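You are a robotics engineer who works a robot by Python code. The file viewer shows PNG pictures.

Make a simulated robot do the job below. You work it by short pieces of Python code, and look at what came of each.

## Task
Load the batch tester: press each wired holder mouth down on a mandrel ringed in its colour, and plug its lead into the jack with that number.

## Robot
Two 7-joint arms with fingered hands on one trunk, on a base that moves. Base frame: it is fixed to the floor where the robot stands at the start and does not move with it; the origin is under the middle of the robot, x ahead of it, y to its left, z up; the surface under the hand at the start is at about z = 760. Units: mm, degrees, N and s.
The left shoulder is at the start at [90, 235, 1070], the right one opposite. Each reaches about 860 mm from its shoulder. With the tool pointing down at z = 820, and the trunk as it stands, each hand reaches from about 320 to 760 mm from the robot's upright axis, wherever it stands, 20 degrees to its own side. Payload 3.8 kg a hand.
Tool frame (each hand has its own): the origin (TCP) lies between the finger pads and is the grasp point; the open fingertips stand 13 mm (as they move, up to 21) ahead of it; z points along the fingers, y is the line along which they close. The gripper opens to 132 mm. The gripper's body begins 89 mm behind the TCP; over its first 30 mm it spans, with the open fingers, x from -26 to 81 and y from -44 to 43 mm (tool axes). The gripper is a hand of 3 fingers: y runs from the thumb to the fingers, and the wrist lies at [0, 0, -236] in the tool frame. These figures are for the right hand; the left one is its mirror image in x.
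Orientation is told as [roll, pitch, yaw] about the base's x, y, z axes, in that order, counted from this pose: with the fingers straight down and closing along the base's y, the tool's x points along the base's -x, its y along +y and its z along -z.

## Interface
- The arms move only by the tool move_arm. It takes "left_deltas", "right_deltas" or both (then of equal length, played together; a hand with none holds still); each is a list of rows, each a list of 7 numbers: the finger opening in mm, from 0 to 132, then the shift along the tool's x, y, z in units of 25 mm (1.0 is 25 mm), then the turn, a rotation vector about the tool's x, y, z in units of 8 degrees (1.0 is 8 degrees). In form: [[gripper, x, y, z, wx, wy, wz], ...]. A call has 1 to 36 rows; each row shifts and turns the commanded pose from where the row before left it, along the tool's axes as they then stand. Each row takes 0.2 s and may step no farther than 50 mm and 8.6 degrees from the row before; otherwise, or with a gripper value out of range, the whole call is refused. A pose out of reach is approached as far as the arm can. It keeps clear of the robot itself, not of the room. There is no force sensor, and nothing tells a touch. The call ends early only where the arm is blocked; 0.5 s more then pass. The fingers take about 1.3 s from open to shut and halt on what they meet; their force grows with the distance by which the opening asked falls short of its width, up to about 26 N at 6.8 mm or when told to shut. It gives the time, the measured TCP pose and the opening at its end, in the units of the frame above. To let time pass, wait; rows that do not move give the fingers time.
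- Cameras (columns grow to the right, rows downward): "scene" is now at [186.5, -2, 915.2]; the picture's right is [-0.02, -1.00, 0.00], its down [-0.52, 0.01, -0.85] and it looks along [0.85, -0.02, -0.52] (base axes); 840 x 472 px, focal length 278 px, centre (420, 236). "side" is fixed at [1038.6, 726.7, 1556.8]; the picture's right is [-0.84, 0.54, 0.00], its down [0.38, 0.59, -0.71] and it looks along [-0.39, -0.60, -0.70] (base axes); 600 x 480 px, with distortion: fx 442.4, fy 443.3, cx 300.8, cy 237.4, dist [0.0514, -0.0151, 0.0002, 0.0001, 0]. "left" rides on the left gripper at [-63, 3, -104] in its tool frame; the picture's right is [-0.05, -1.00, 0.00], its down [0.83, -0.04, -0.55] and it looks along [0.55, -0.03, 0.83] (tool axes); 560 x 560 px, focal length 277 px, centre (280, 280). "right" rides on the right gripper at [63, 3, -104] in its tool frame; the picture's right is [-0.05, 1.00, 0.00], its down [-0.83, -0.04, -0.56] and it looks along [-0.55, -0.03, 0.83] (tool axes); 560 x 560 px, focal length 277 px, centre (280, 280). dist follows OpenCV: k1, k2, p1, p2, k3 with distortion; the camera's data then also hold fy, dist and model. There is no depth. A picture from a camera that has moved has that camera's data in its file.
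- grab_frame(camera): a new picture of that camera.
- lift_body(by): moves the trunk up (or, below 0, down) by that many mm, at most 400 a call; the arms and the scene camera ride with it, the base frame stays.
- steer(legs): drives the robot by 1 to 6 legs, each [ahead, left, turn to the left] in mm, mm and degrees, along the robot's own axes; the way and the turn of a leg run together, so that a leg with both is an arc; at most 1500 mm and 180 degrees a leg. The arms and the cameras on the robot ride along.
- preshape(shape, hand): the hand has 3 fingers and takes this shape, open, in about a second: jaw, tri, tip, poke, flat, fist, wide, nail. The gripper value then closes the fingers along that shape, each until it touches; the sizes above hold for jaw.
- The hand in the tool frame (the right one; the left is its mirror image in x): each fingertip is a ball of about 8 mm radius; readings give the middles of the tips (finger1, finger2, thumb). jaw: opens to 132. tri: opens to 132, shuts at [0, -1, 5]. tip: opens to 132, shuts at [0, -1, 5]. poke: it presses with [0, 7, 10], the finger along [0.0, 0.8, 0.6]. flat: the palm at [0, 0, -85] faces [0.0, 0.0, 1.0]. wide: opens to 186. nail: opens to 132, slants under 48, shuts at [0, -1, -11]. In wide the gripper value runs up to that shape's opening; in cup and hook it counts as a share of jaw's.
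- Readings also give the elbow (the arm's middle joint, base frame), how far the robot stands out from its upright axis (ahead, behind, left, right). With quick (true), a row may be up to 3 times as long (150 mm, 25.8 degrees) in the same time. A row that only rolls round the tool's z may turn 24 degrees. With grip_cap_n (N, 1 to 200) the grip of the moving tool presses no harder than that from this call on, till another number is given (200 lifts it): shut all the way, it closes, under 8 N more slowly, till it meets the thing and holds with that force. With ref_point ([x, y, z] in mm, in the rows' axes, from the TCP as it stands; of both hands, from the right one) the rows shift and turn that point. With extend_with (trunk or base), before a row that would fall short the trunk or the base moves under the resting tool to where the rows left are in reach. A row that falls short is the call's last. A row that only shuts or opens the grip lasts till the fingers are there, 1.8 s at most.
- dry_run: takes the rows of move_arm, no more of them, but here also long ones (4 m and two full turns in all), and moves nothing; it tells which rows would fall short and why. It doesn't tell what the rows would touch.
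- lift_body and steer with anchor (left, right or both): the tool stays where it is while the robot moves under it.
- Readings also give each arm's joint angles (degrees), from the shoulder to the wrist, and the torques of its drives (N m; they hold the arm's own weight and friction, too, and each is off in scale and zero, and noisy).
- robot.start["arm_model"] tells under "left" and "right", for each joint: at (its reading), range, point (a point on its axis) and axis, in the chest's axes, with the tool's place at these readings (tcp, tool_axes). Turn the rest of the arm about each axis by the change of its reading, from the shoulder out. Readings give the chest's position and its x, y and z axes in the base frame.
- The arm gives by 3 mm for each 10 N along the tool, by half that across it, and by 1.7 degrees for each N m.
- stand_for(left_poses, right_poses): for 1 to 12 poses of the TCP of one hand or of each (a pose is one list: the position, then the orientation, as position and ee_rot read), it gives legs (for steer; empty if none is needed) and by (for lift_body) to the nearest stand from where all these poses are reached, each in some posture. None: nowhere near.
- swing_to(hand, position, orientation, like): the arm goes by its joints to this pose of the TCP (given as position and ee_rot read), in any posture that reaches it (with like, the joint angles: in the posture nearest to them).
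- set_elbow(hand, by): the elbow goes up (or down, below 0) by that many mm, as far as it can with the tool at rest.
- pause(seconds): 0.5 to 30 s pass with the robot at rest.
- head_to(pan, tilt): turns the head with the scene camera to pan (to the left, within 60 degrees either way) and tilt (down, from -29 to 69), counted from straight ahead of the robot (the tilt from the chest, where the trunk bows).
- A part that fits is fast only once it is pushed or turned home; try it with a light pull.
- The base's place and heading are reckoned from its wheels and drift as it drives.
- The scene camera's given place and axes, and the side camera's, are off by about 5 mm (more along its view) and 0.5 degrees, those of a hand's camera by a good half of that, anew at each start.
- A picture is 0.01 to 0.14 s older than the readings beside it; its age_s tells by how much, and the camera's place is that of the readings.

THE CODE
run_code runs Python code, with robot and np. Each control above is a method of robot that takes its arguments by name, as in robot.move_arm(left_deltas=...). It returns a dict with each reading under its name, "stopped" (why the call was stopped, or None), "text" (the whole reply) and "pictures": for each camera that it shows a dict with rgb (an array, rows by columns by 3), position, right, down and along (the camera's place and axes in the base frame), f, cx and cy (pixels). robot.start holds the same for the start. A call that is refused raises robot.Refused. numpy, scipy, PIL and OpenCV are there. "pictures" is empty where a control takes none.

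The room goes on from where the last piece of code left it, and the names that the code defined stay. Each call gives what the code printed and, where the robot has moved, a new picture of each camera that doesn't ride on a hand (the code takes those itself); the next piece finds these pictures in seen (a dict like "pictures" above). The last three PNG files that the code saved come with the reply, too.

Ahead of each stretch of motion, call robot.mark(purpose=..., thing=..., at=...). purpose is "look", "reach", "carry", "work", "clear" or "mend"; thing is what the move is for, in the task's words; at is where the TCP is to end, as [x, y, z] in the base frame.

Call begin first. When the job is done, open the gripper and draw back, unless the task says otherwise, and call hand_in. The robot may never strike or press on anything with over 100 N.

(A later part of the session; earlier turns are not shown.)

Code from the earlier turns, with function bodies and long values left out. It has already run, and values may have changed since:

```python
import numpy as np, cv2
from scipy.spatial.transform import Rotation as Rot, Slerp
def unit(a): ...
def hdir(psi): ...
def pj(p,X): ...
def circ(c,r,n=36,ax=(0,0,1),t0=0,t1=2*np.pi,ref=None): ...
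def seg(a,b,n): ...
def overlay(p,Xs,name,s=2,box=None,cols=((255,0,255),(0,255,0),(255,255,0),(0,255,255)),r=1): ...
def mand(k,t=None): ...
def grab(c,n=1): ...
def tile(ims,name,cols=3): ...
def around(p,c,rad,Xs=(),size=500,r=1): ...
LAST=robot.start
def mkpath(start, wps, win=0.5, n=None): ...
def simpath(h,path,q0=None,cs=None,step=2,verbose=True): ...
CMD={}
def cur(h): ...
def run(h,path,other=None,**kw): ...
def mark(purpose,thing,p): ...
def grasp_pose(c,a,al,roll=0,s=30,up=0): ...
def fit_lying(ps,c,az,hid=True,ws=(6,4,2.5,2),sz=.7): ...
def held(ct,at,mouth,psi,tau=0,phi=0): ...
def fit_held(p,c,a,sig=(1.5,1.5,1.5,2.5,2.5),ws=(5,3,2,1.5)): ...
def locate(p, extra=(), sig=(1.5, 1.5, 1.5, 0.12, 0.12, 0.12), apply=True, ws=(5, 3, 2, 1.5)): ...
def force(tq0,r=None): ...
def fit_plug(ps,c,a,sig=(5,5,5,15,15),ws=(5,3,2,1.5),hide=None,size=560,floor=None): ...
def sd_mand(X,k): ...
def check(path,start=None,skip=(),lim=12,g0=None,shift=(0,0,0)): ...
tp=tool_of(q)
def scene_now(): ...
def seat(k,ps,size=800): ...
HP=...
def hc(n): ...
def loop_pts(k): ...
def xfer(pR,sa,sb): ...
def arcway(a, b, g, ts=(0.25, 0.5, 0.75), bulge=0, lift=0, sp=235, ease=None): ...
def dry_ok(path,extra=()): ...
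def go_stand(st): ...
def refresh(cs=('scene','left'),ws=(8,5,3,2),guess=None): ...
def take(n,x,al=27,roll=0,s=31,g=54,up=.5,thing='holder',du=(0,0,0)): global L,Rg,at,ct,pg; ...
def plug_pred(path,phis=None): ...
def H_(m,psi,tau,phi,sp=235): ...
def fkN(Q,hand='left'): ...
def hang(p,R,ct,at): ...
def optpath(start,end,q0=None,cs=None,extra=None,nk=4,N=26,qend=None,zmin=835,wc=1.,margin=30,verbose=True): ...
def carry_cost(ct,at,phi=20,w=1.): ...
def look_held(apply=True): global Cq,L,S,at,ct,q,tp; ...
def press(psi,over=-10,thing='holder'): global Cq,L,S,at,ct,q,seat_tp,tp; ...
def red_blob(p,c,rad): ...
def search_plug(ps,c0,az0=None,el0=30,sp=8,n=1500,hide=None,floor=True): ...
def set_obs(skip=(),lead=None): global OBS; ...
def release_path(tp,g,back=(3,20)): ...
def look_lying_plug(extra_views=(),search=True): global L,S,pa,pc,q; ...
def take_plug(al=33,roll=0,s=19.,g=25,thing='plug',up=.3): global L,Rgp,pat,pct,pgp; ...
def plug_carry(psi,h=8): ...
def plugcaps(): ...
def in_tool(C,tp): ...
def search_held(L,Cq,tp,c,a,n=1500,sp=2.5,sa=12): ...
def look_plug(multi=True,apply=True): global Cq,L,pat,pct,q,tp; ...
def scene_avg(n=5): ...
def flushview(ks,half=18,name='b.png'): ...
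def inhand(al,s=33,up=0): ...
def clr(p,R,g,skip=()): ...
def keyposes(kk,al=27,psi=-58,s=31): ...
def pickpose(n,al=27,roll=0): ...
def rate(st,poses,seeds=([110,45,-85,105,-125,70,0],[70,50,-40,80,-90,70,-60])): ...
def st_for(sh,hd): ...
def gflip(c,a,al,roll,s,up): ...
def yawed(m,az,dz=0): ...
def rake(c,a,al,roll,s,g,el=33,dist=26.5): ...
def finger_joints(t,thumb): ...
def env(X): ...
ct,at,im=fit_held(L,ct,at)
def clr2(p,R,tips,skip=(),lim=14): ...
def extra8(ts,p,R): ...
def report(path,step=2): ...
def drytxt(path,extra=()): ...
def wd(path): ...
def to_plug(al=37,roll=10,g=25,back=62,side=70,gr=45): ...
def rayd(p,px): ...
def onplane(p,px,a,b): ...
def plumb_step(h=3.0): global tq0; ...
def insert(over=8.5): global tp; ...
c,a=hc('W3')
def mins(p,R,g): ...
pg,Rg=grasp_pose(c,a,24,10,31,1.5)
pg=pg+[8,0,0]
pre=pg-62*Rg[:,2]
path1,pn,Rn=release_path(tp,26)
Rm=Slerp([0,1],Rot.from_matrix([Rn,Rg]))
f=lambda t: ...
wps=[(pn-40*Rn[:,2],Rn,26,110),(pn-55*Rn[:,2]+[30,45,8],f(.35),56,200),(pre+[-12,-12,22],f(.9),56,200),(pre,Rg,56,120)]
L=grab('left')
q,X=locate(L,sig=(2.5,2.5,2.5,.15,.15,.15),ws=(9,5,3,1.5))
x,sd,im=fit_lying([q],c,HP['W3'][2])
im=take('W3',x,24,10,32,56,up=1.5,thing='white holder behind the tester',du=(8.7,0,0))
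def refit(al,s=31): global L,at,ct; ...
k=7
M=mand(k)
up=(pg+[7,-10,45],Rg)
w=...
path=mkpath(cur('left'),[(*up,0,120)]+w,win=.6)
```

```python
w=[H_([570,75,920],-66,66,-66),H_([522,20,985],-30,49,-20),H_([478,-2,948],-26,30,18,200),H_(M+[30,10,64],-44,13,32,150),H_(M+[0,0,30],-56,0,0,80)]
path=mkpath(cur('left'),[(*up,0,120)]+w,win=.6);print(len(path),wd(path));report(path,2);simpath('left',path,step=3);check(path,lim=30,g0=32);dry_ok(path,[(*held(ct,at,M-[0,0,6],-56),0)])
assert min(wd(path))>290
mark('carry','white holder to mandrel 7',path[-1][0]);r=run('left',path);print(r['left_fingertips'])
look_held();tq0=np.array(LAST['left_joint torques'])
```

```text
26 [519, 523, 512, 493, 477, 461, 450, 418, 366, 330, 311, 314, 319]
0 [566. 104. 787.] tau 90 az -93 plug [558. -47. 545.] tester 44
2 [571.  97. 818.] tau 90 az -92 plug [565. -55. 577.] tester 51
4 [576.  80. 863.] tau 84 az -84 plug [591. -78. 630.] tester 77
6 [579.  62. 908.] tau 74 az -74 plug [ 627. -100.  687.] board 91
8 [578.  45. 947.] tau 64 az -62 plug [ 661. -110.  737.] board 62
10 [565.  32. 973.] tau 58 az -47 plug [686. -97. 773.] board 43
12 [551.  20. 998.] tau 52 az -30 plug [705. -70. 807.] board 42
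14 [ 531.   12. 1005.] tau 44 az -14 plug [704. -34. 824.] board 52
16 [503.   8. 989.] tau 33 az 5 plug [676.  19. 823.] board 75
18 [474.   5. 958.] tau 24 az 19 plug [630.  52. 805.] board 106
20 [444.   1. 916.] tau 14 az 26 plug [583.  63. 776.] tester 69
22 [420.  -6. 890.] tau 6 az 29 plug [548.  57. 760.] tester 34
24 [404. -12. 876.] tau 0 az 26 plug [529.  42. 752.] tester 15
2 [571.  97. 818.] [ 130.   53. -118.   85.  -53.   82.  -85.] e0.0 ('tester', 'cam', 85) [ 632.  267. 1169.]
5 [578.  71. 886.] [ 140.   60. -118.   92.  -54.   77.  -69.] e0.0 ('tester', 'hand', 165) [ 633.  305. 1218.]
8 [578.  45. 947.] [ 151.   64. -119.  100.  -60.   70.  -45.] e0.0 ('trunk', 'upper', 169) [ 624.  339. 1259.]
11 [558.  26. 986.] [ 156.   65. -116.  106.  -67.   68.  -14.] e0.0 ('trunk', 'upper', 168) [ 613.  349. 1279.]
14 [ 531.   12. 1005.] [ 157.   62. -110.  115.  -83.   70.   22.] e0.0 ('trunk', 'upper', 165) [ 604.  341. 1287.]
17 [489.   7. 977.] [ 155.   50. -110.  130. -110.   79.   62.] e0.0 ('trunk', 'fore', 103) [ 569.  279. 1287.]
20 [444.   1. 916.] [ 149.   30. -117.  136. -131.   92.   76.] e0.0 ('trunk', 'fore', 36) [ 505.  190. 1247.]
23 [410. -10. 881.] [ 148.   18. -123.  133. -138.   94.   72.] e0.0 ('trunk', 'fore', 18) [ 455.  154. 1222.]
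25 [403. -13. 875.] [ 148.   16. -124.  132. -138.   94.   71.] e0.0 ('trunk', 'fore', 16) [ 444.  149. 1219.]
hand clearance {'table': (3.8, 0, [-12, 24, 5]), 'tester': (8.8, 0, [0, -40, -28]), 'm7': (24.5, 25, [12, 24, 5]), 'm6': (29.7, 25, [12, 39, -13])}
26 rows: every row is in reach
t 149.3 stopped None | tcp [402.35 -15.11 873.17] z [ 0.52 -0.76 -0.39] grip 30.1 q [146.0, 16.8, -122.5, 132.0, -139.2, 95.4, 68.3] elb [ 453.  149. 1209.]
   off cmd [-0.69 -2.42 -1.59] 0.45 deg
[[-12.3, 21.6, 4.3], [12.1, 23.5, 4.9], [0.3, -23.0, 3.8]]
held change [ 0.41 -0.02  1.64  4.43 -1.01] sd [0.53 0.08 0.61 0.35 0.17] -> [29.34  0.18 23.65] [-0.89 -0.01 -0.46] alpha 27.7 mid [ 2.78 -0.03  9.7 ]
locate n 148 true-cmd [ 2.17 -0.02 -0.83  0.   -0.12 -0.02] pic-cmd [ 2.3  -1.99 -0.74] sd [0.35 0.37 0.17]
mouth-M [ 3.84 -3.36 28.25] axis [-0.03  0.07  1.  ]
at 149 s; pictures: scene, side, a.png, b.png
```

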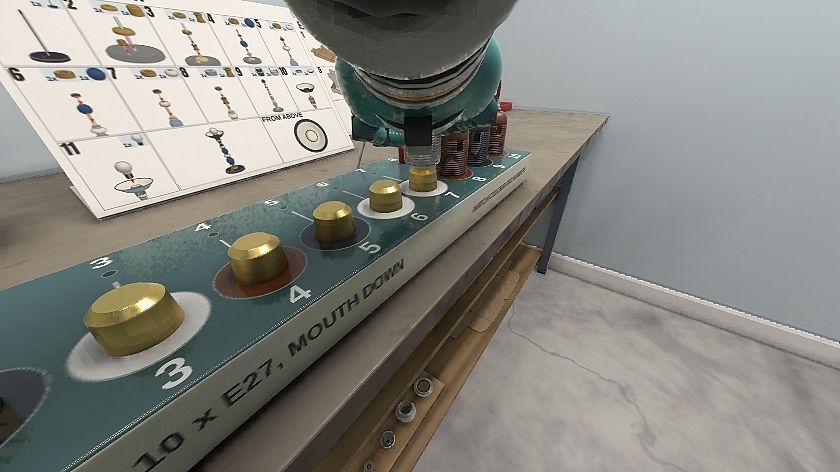

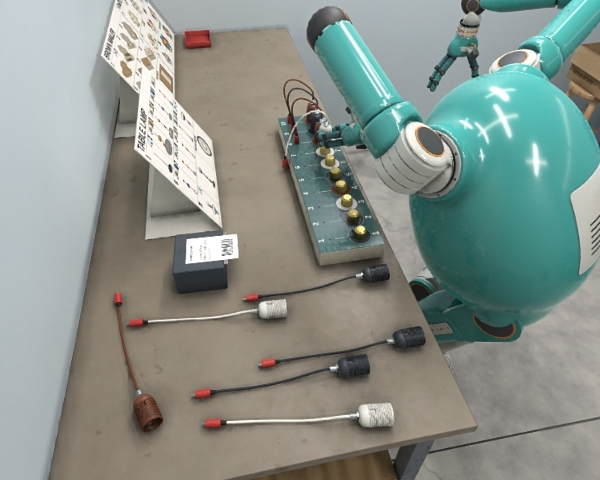

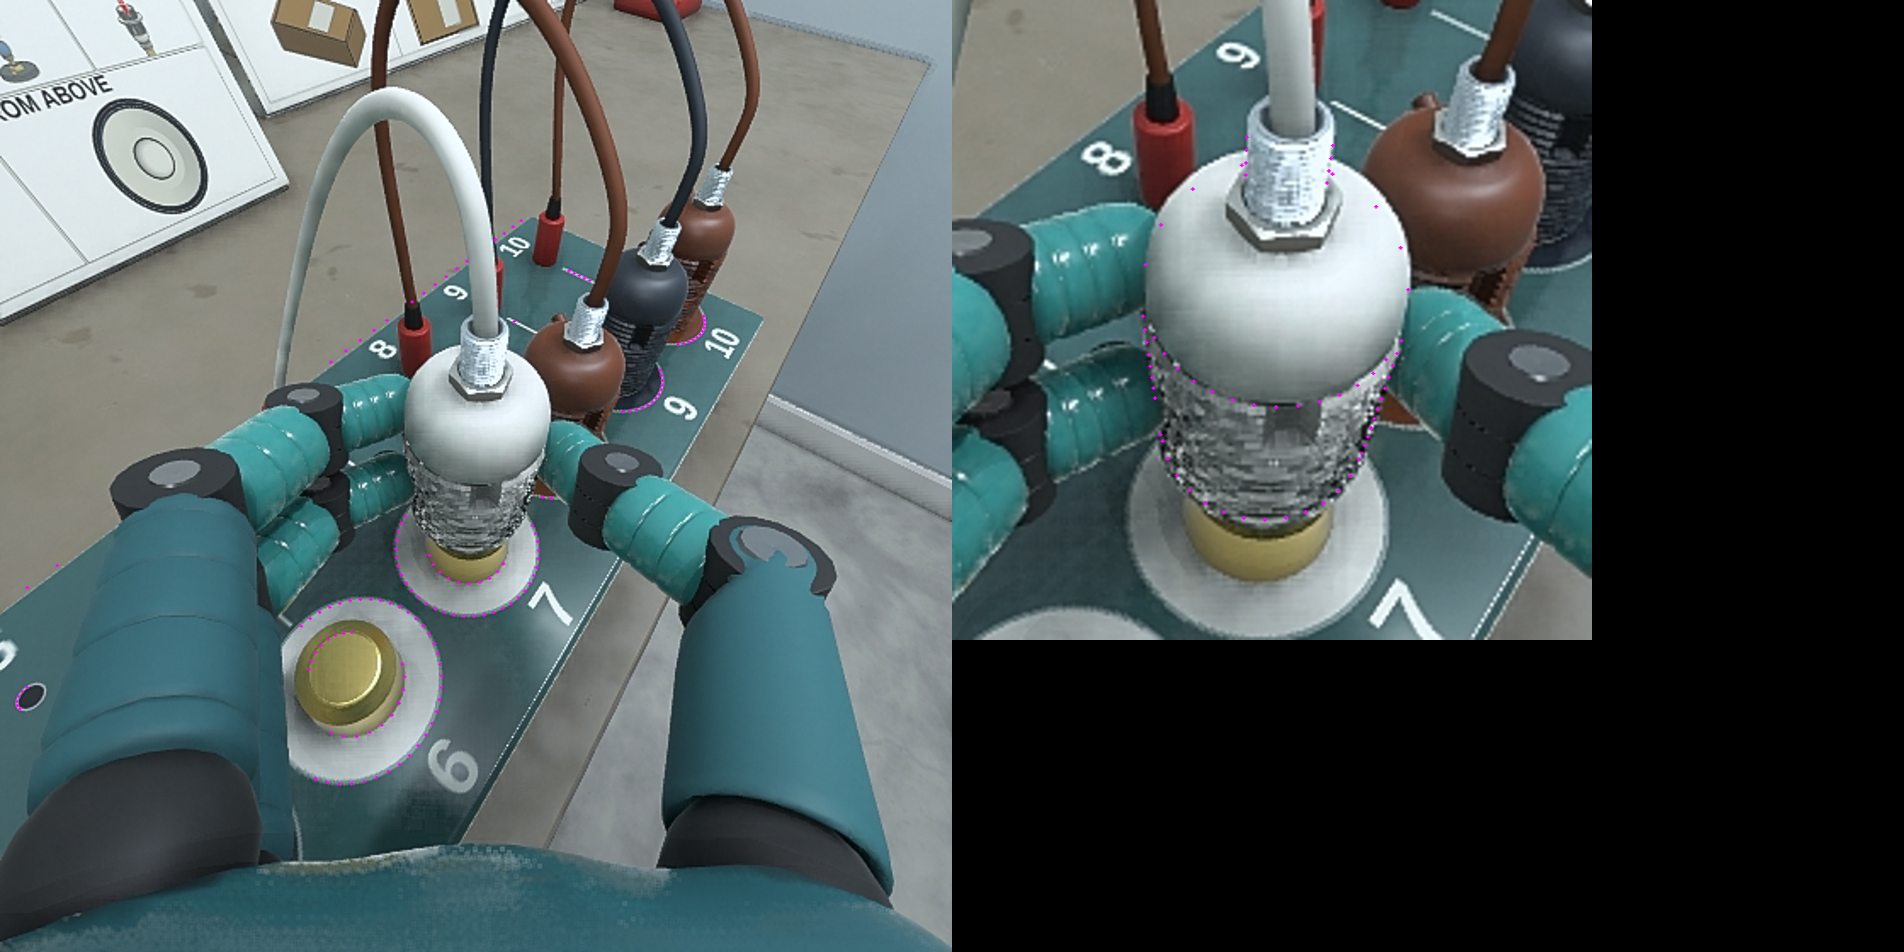

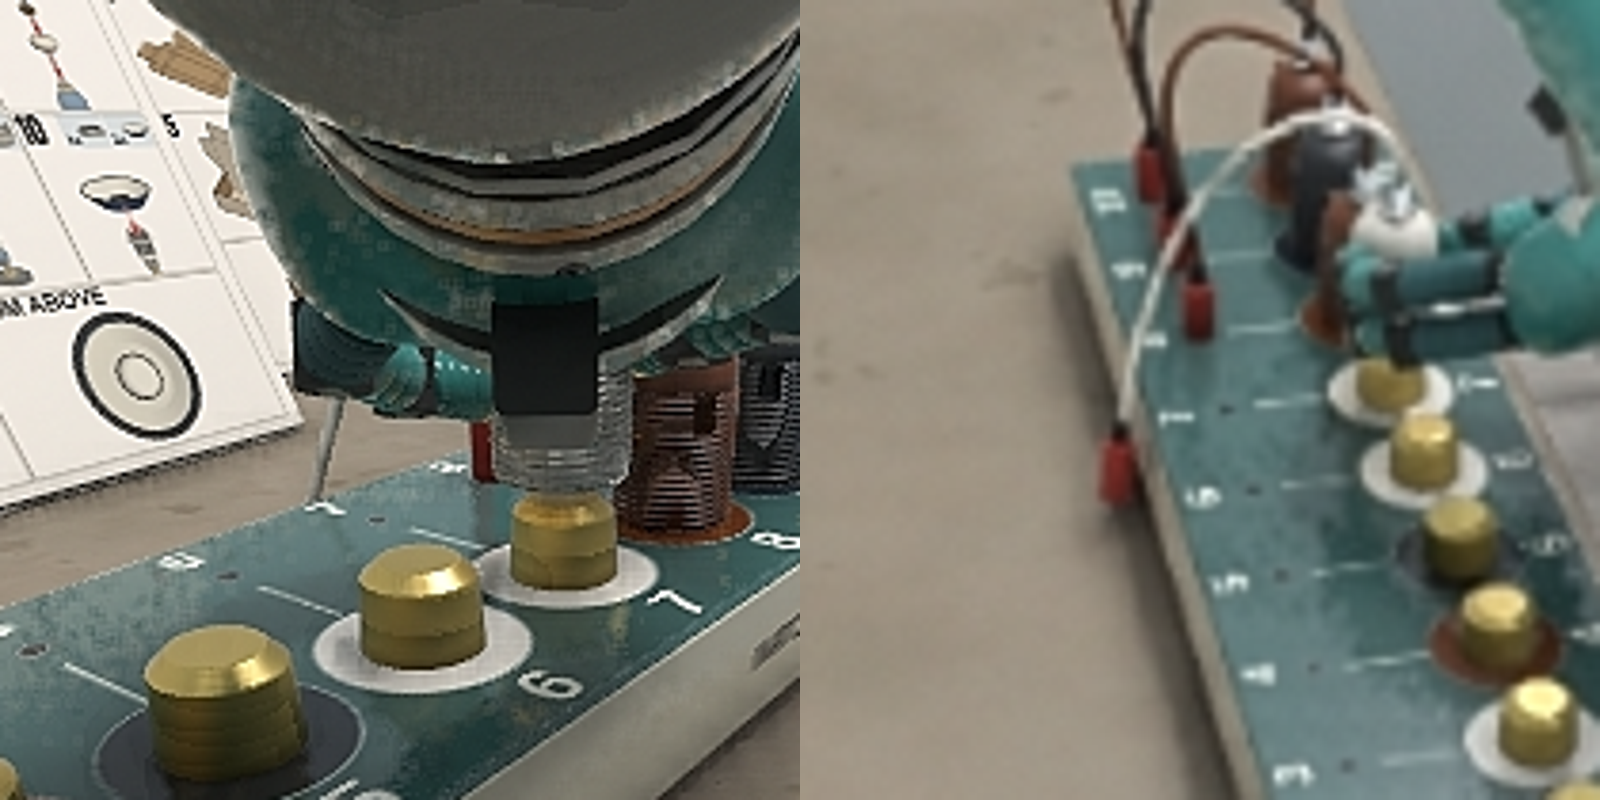

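```python
S=grab('side',4);Cq=scene_now()
tile([around(S,[527,5,780],45,[seg([515,-60,809.4],[515,80,809.4],15)[0],seg([515,-60,759.5],[515,80,759.5],15)[0]],800),around(Cq,[515,0,820],50,[],800)],'a.png')
x0=pj(S,np.array([527,5,780.]));print(x0, 45*S['f']/((np.array([527,5,780])-S['position'])@S['along']))
pc,pa=search_plug([S],np.array([528.,-5,781]),-120,75,8,1500);pc,pa,ims=fit_plug([S],pc,pa,ws=(2,1.5),floor=True);tile(ims,'b.png')
for px in ((290,345),(300,260),(325,175),(360,110),(395,92)): print([np.round(onplane(q,(px[0]/1.7,px[1]/1.7),M+[3,-1,0],M+100*hdir(az)),0) for az in (0,8,16)])
print([np.round(onplane(Cq,(358.2,169),M,M+100*hdir(az)),0) for az in (0,8,16)])
```

```text
[286.63 169.21] 15.280110719079273
[(np.float64(14.5), [527.0, -22.0, 781.0, -111.0, 78.0]), (np.float64(14.5), [527.0, -22.0, 781.0, -117.0, 78.0]), (np.float64(14.5), [527.0, -23.0, 781.0, -126.0, 80.0])]
plug mid [526.09 -22.43 781.53] axis [-0.11 -0.37  0.92] az -107 el 67 tip [528.54 -14.48 761.81] sd [ 0.82  4.05  2.97  3.91 10.87]
[array([483., -18., 863.]), array([469., -10., 877.]), array([459.,  -4., 887.])]
[array([466., -19., 900.]), array([456., -12., 907.]), array([449.,  -7., 913.])]
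[array([451., -19., 925.]), array([445., -14., 929.]), array([440., -10., 931.])]
[array([439., -19., 939.]), array([435., -15., 941.]), array([432., -12., 942.])]
[array([431., -19., 943.]), array([428., -16., 944.]), array([426., -14., 945.])]
[array([509., -18., 810.]), array([495.,  -6., 816.]), array([484.,   4., 820.])]
at 149 s; pictures: a.png, b.png
```

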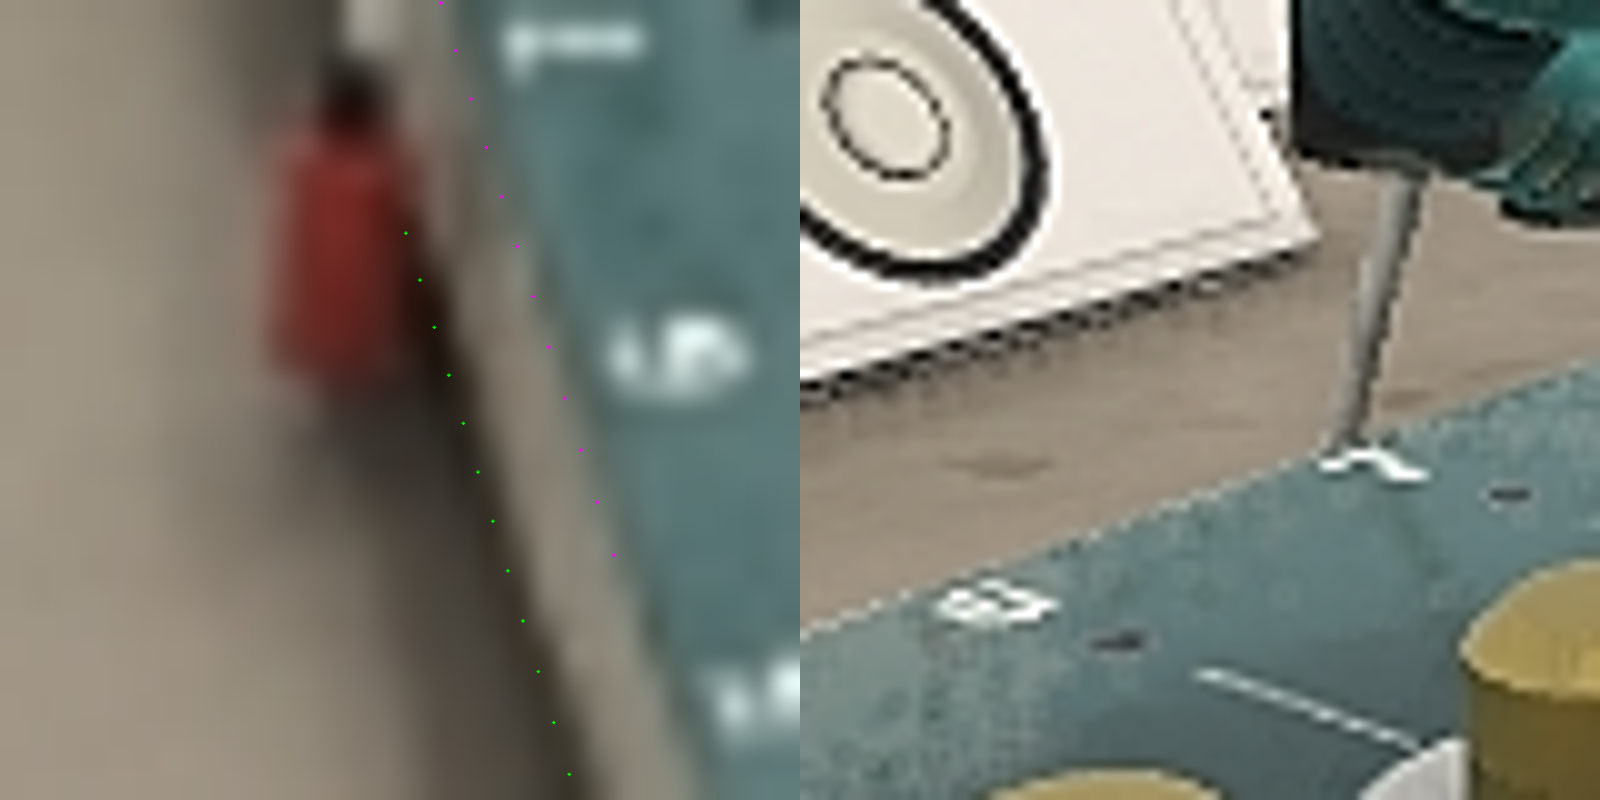

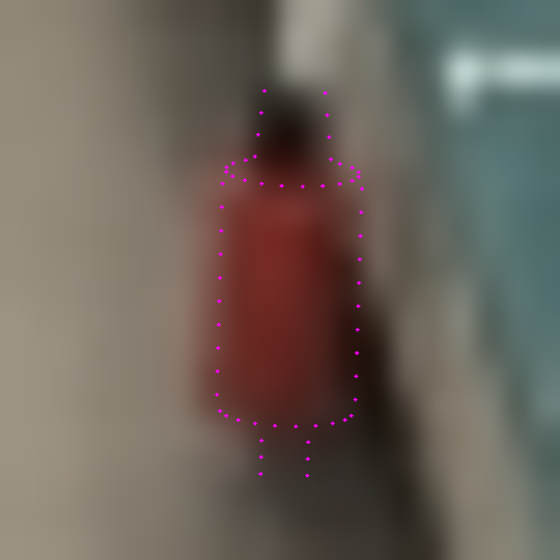

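```python
psi=-56
def lay_in(psi,first=True):
    w=[H_(M+[26,34,45],psi+8,12,45,110)] if first else []
    w+=[H_(M+[20,26,30],psi+6,14,40,70),H_(M+[7,8,25.5],psi+2,11,36,55),H_(M+[0,0,22],psi,6,32,35)]
    w=[(*w_,22) for w_ in w]
    return w
w=lay_in(psi);w2=[(*H_(M+[0,0,14],psi,1,30,25),14),H_(M+[0,0,8],psi,0,0,30),H_(M+[0,0,-6],psi,0,0,32)]
path=mkpath(cur('left'),w+w2,win=.3);path+=[path[-1]]
print(wd(path));check(path[:-4],lim=20,g0=31,skip=('m7',));simpath('left',path,step=3);print(drytxt(path))
# rim against the mandrels
for p,R,g in path:
    c_,a_=p+R@ct,R@at;rim=circ(c_,18,36,a_)[0];print(np.round(c_-M,1),round(np.degrees(np.arccos(a_[2])),1),round(sd_mand(rim,7).min(),1),round(sd_mand(rim,6).min(),1),round(sd_mand(rim,8).min(),1))
```

```text
[315, 291, 280, 292, 305, 317, 325, 329, 329]
hand clearance {'m6': (12.7, 12, [21, 34, -21])}
2 [424.  14. 885.] [ 146.   23. -122.  139. -139.   96.   77.] e0.0 ('trunk', 'fore', 12) [ 481.  164. 1223.]
5 [425.  15. 874.] [ 145.   24. -124.  140. -144.   94.   81.] e0.0 ('trunk', 'fore', 18) [ 492.  167. 1220.]
8 [410.  -6. 869.] [ 147.   21. -125.  136. -143.   89.   75.] e0.0 ('trunk', 'fore', 23) [ 471.  162. 1225.]
11 [403. -12. 859.] [ 148.   17. -125.  132. -138.   88.   70.] e0.0 ('trunk', 'fore', 23) [ 448.  152. 1222.]
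14 [403. -12. 842.] [ 146.   14. -126.  130. -139.   89.   71.] e0.0 ('trunk', 'fore', 24) [ 442.  143. 1206.]
16 [403. -12. 840.] [ 146.   14. -126.  130. -139.   89.   71.] e0.0 ('trunk', 'fore', 25) [ 441.  143. 1205.]
every row is in reach
[ 5.8  0.1 29.7] 4.6 7.0 27.8 23.4
[12.1 10.7 34.4] 6.1 12.6 22.5 34.9
[18.8 21.9 39.4] 8.7 19.5 21.5 47.3
[24.2 31.2 42.7] 11.6 26.2 21.6 57.6
[21.9 28.5 34.9] 13.3 18.4 15.8 54.5
[16.8 21.6 28.9] 13.3 10.0 12.9 46.6
[11.3 13.9 27. ] 12.0 7.2 14.8 38.0
[ 6.4  7.4 25.1] 10.4 5.0 20.0 30.8
[ 3.   3.4 23.5] 8.1 5.0 23.6 26.6
[ 0.3  0.4 21.3] 5.7 3.3 26.6 23.5
[-0.  -0.  17.4] 3.1 2.9 27.0 23.1
[-0.  -0.  12.9] 1.0 2.9 27.0 23.1
[0.  0.  7.4] 0.1 2.9 27.0 23.1
[-0.   0.   1.5] 0.0 2.9 27.0 23.1
[-0.   0.  -4.2] 0.0 2.9 27.0 23.1
[-0.  0. -6.] 0.0 2.9 27.0 23.1
[-0.  0. -6.] 0.0 2.9 27.0 23.1
at 149 s; pictures: scene, side
```

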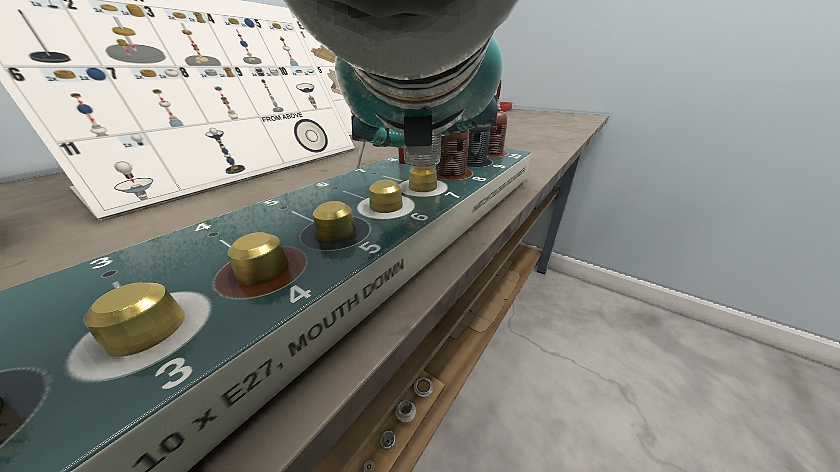

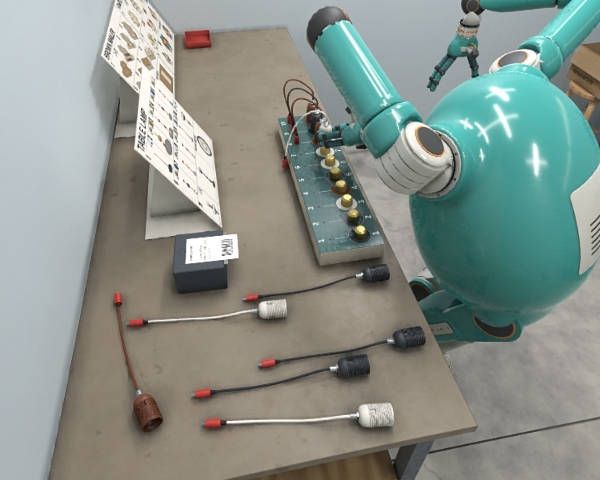

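```python
w=[(*H_(M+[26,30,45],psi+10,12,45,110),22),(*H_(M+[20,23,30],psi+8,14,40,70),22),(*H_(M+[4,5,25.5],psi+2,10,35,55),22)]
path=mkpath(cur('left'),w,win=.3);dry_ok(path);print(wd(path))
mark('carry','white holder onto mandrel 7, laying its plug behind the tester',path[-1][0]);r=run('left',path)
look_held();tq0=np.array(LAST['left_joint torques'])
```

```text
9 rows: every row is in reach
[316, 299, 287, 296, 302]
t 151.4 stopped None | tcp [409.26  -5.36 870.17] z [ 0.46 -0.76 -0.46] grip 30.1 q [144.4, 23.6, -121.7, 136.0, -143.5, 92.4, 73.8] elb [ 490.  163. 1211.]
   off cmd [-2.35 -1.87 -1.15] 0.25 deg
held change [-0.08 -0.04  0.03  0.43 -0.25] sd [0.54 0.09 0.62 0.35 0.19] -> [29.16  0.   23.88] [-0.88 -0.   -0.47] alpha 28.1 mid [ 2.7  -0.07  9.73]
locate n 145 true-cmd [ 0.07 -0.58 -0.05 -0.15 -0.05  0.11] pic-cmd [ 0.4  -1.27 -0.11] sd [0.4  0.37 0.19]
mouth-M [ 4.16  4.   25.56] axis [0.14 0.11 0.98]
at 152 s; pictures: scene, side, a.png, b.png
```

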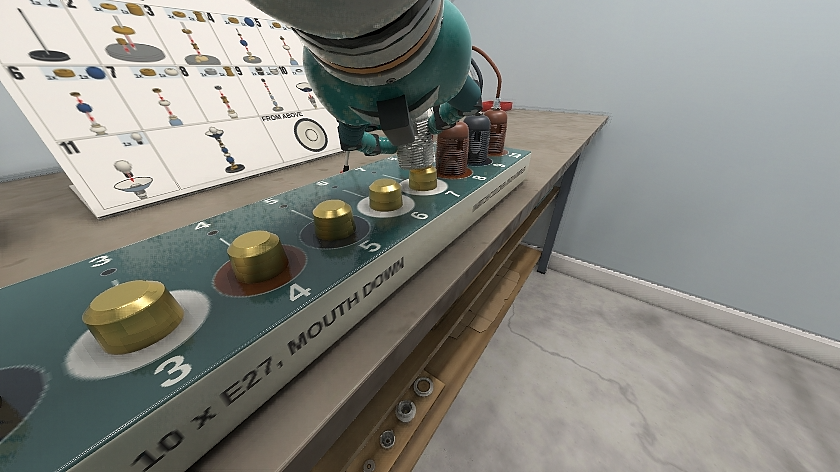

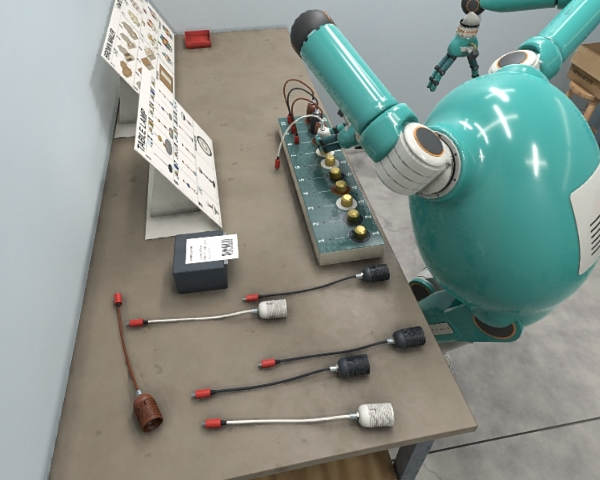

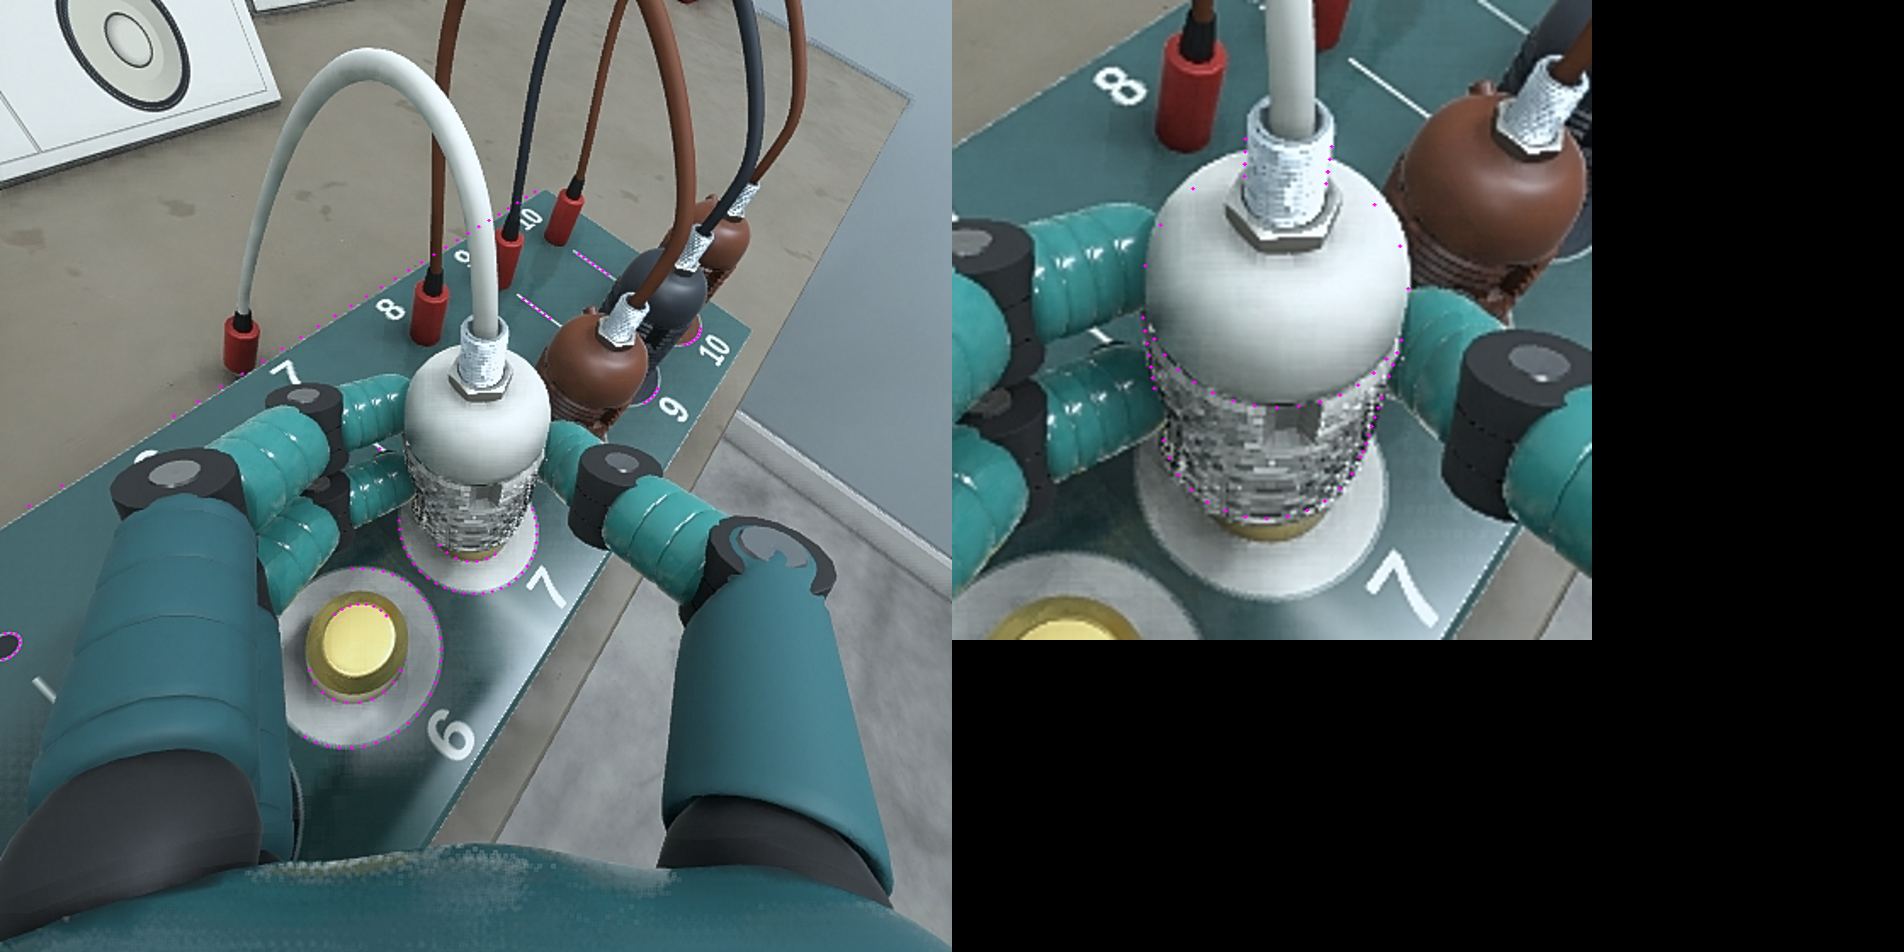

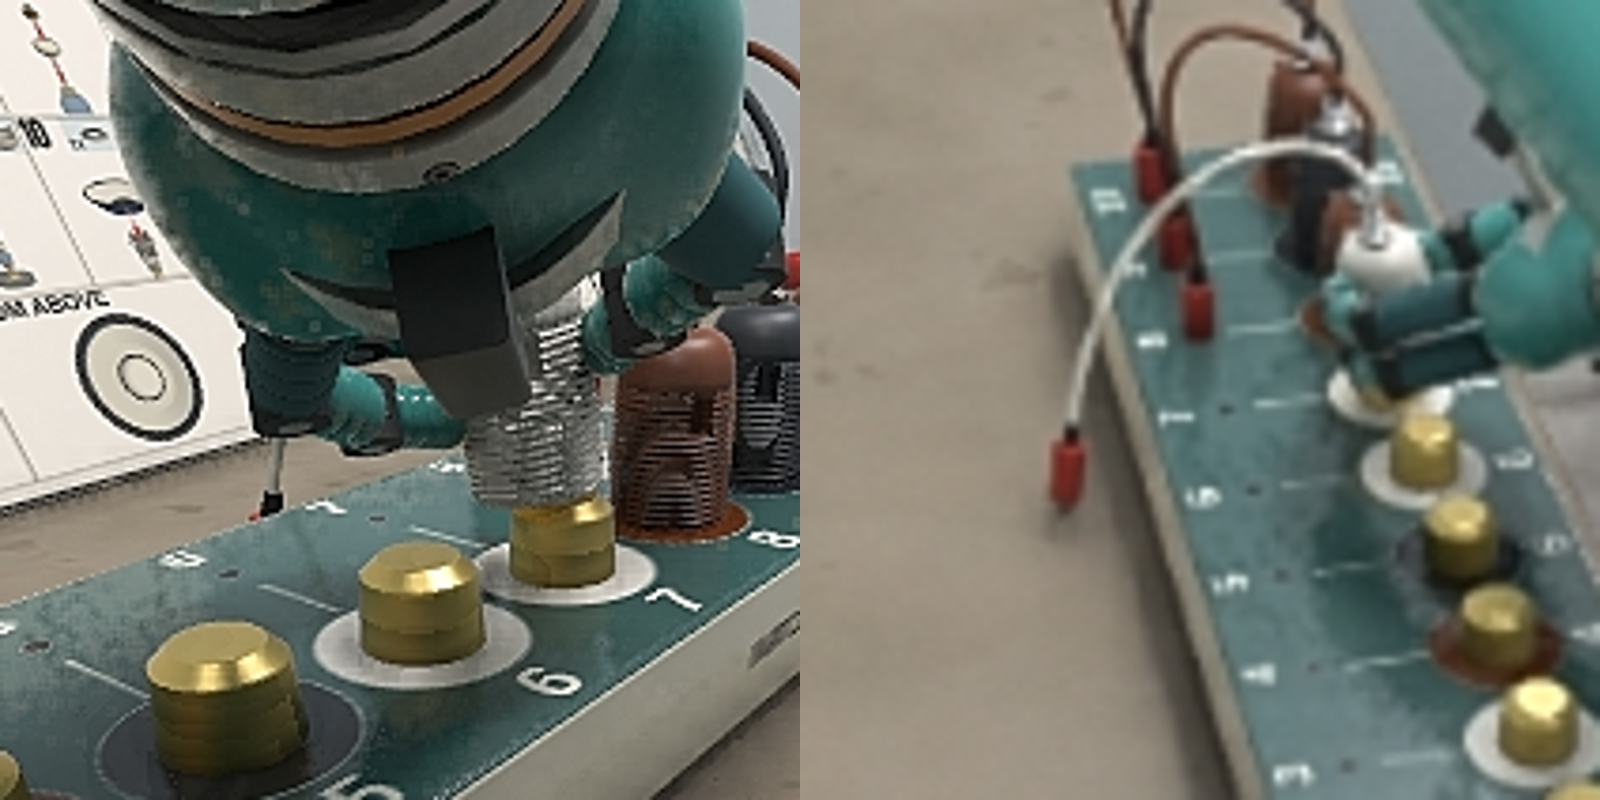

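```python
S=grab('side',4)
pc,pa=search_plug([q,S],np.array([550.,-18,782]),-110,75,8,1500,floor=False);pc,pa,ims=fit_plug([q,S],pc,pa,ws=(2,1.5));tile(ims,'a.png')
```

```text
[(np.float64(41.5), [550.0, -26.0, 782.0, -159.0, 75.0]), (np.float64(41.2), [549.0, -26.0, 782.0, -136.0, 77.0]), (np.float64(41.2), [549.0, -26.0, 782.0, -136.0, 77.0])]
plug mid [549.23 -26.49 781.64] axis [-0.16 -0.15  0.98] az -137 el 77 tip [552.67 -23.24 760.76] sd [0.41 0.26 0.56 1.25 1.14]
at 152 s; pictures: a.png
```

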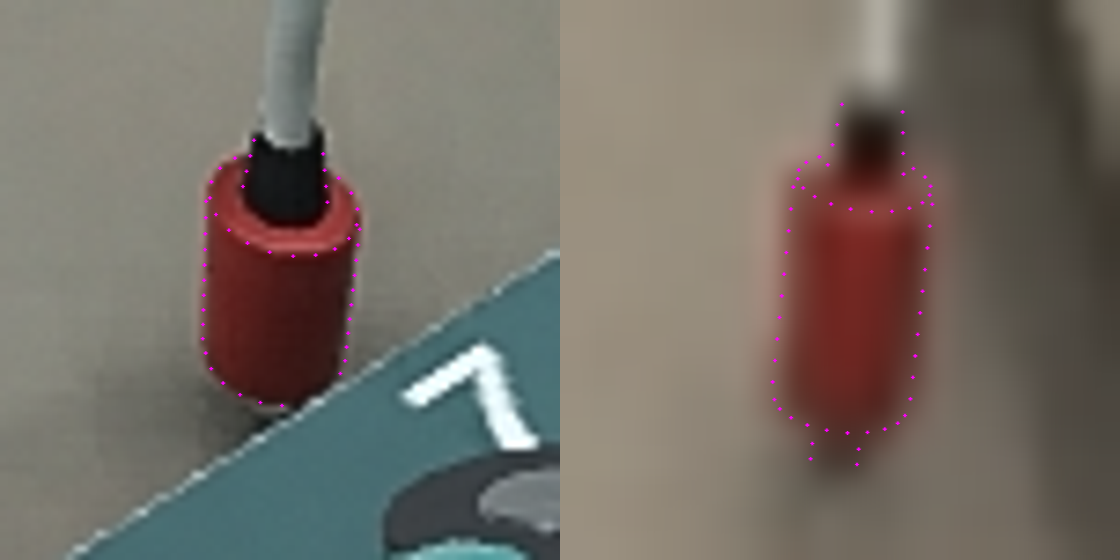

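```python
def press2(psi,over=-6,thing='holder',phi=35):
    global seat_tp
    w=[(*H_(M+[0,0,21.5],psi,7,phi,25),14),(*H_(M+[0,0,17],psi,4,phi,25),14),(*H_(M+[0,0,12],psi,1,phi,25),14),H_(M+[0,0,7],psi,0,0,30),H_(M+[0,0,over],psi,0,0,32)]
    path=mkpath(cur('left'),w,win=.25);path+=[path[-1]]
    ok=held(ct,at,M+[0,0,1],psi);mark('work',thing,ok[0]);dry_ok(path)
    r=run('left',path);print('force',force(tq0),r['left_fingertips'])
    sv=CMD['left'];CMD['left']=ok;look_held(False);CMD['left']=sv;seat_tp=tp;tile(seat(k,[q]),'c.png')
press2(-56,-7,'white holder onto mandrel 7')
```

```text
10 rows: every row is in reach
t 153.7 stopped None | tcp [400.01 -13.43 843.97] z [ 0.5  -0.74 -0.46] grip 30.9 q [143.6, 16.4, -123.3, 129.8, -139.4, 91.8, 66.8] elb [ 457.  146. 1196.]
   off cmd [-2.57 -1.43  4.6 ] 0.85 deg
force [ 2.18  0.44 16.46] [[-12.3, 21.6, 4.3], [12.1, 23.5, 4.9], [0.3, -23.0, 3.8]]
held change [-0.4  -0.07 -0.33  0.4  -0.25] sd [0.54 0.09 0.62 0.38 0.17] -> [28.67 -0.2  23.73] [-0.88  0.   -0.48] alpha 28.5 mid [ 2.31 -0.14  9.4 ]
locate n 120 true-cmd [ 0.95 -0.47 -0.04 -0.22 -0.04  0.19] pic-cmd [-0.55 -2.83 -1.85] sd [0.32 0.43 0.32]
mouth-M [ 0.89 -0.79  1.49] axis [-0.    0.01  1.  ]
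seat 7 [0.67 0.26 2.81] [0.16 0.25 0.75]
at 154 s; pictures: scene, side, a.png, b.png, c.png
```

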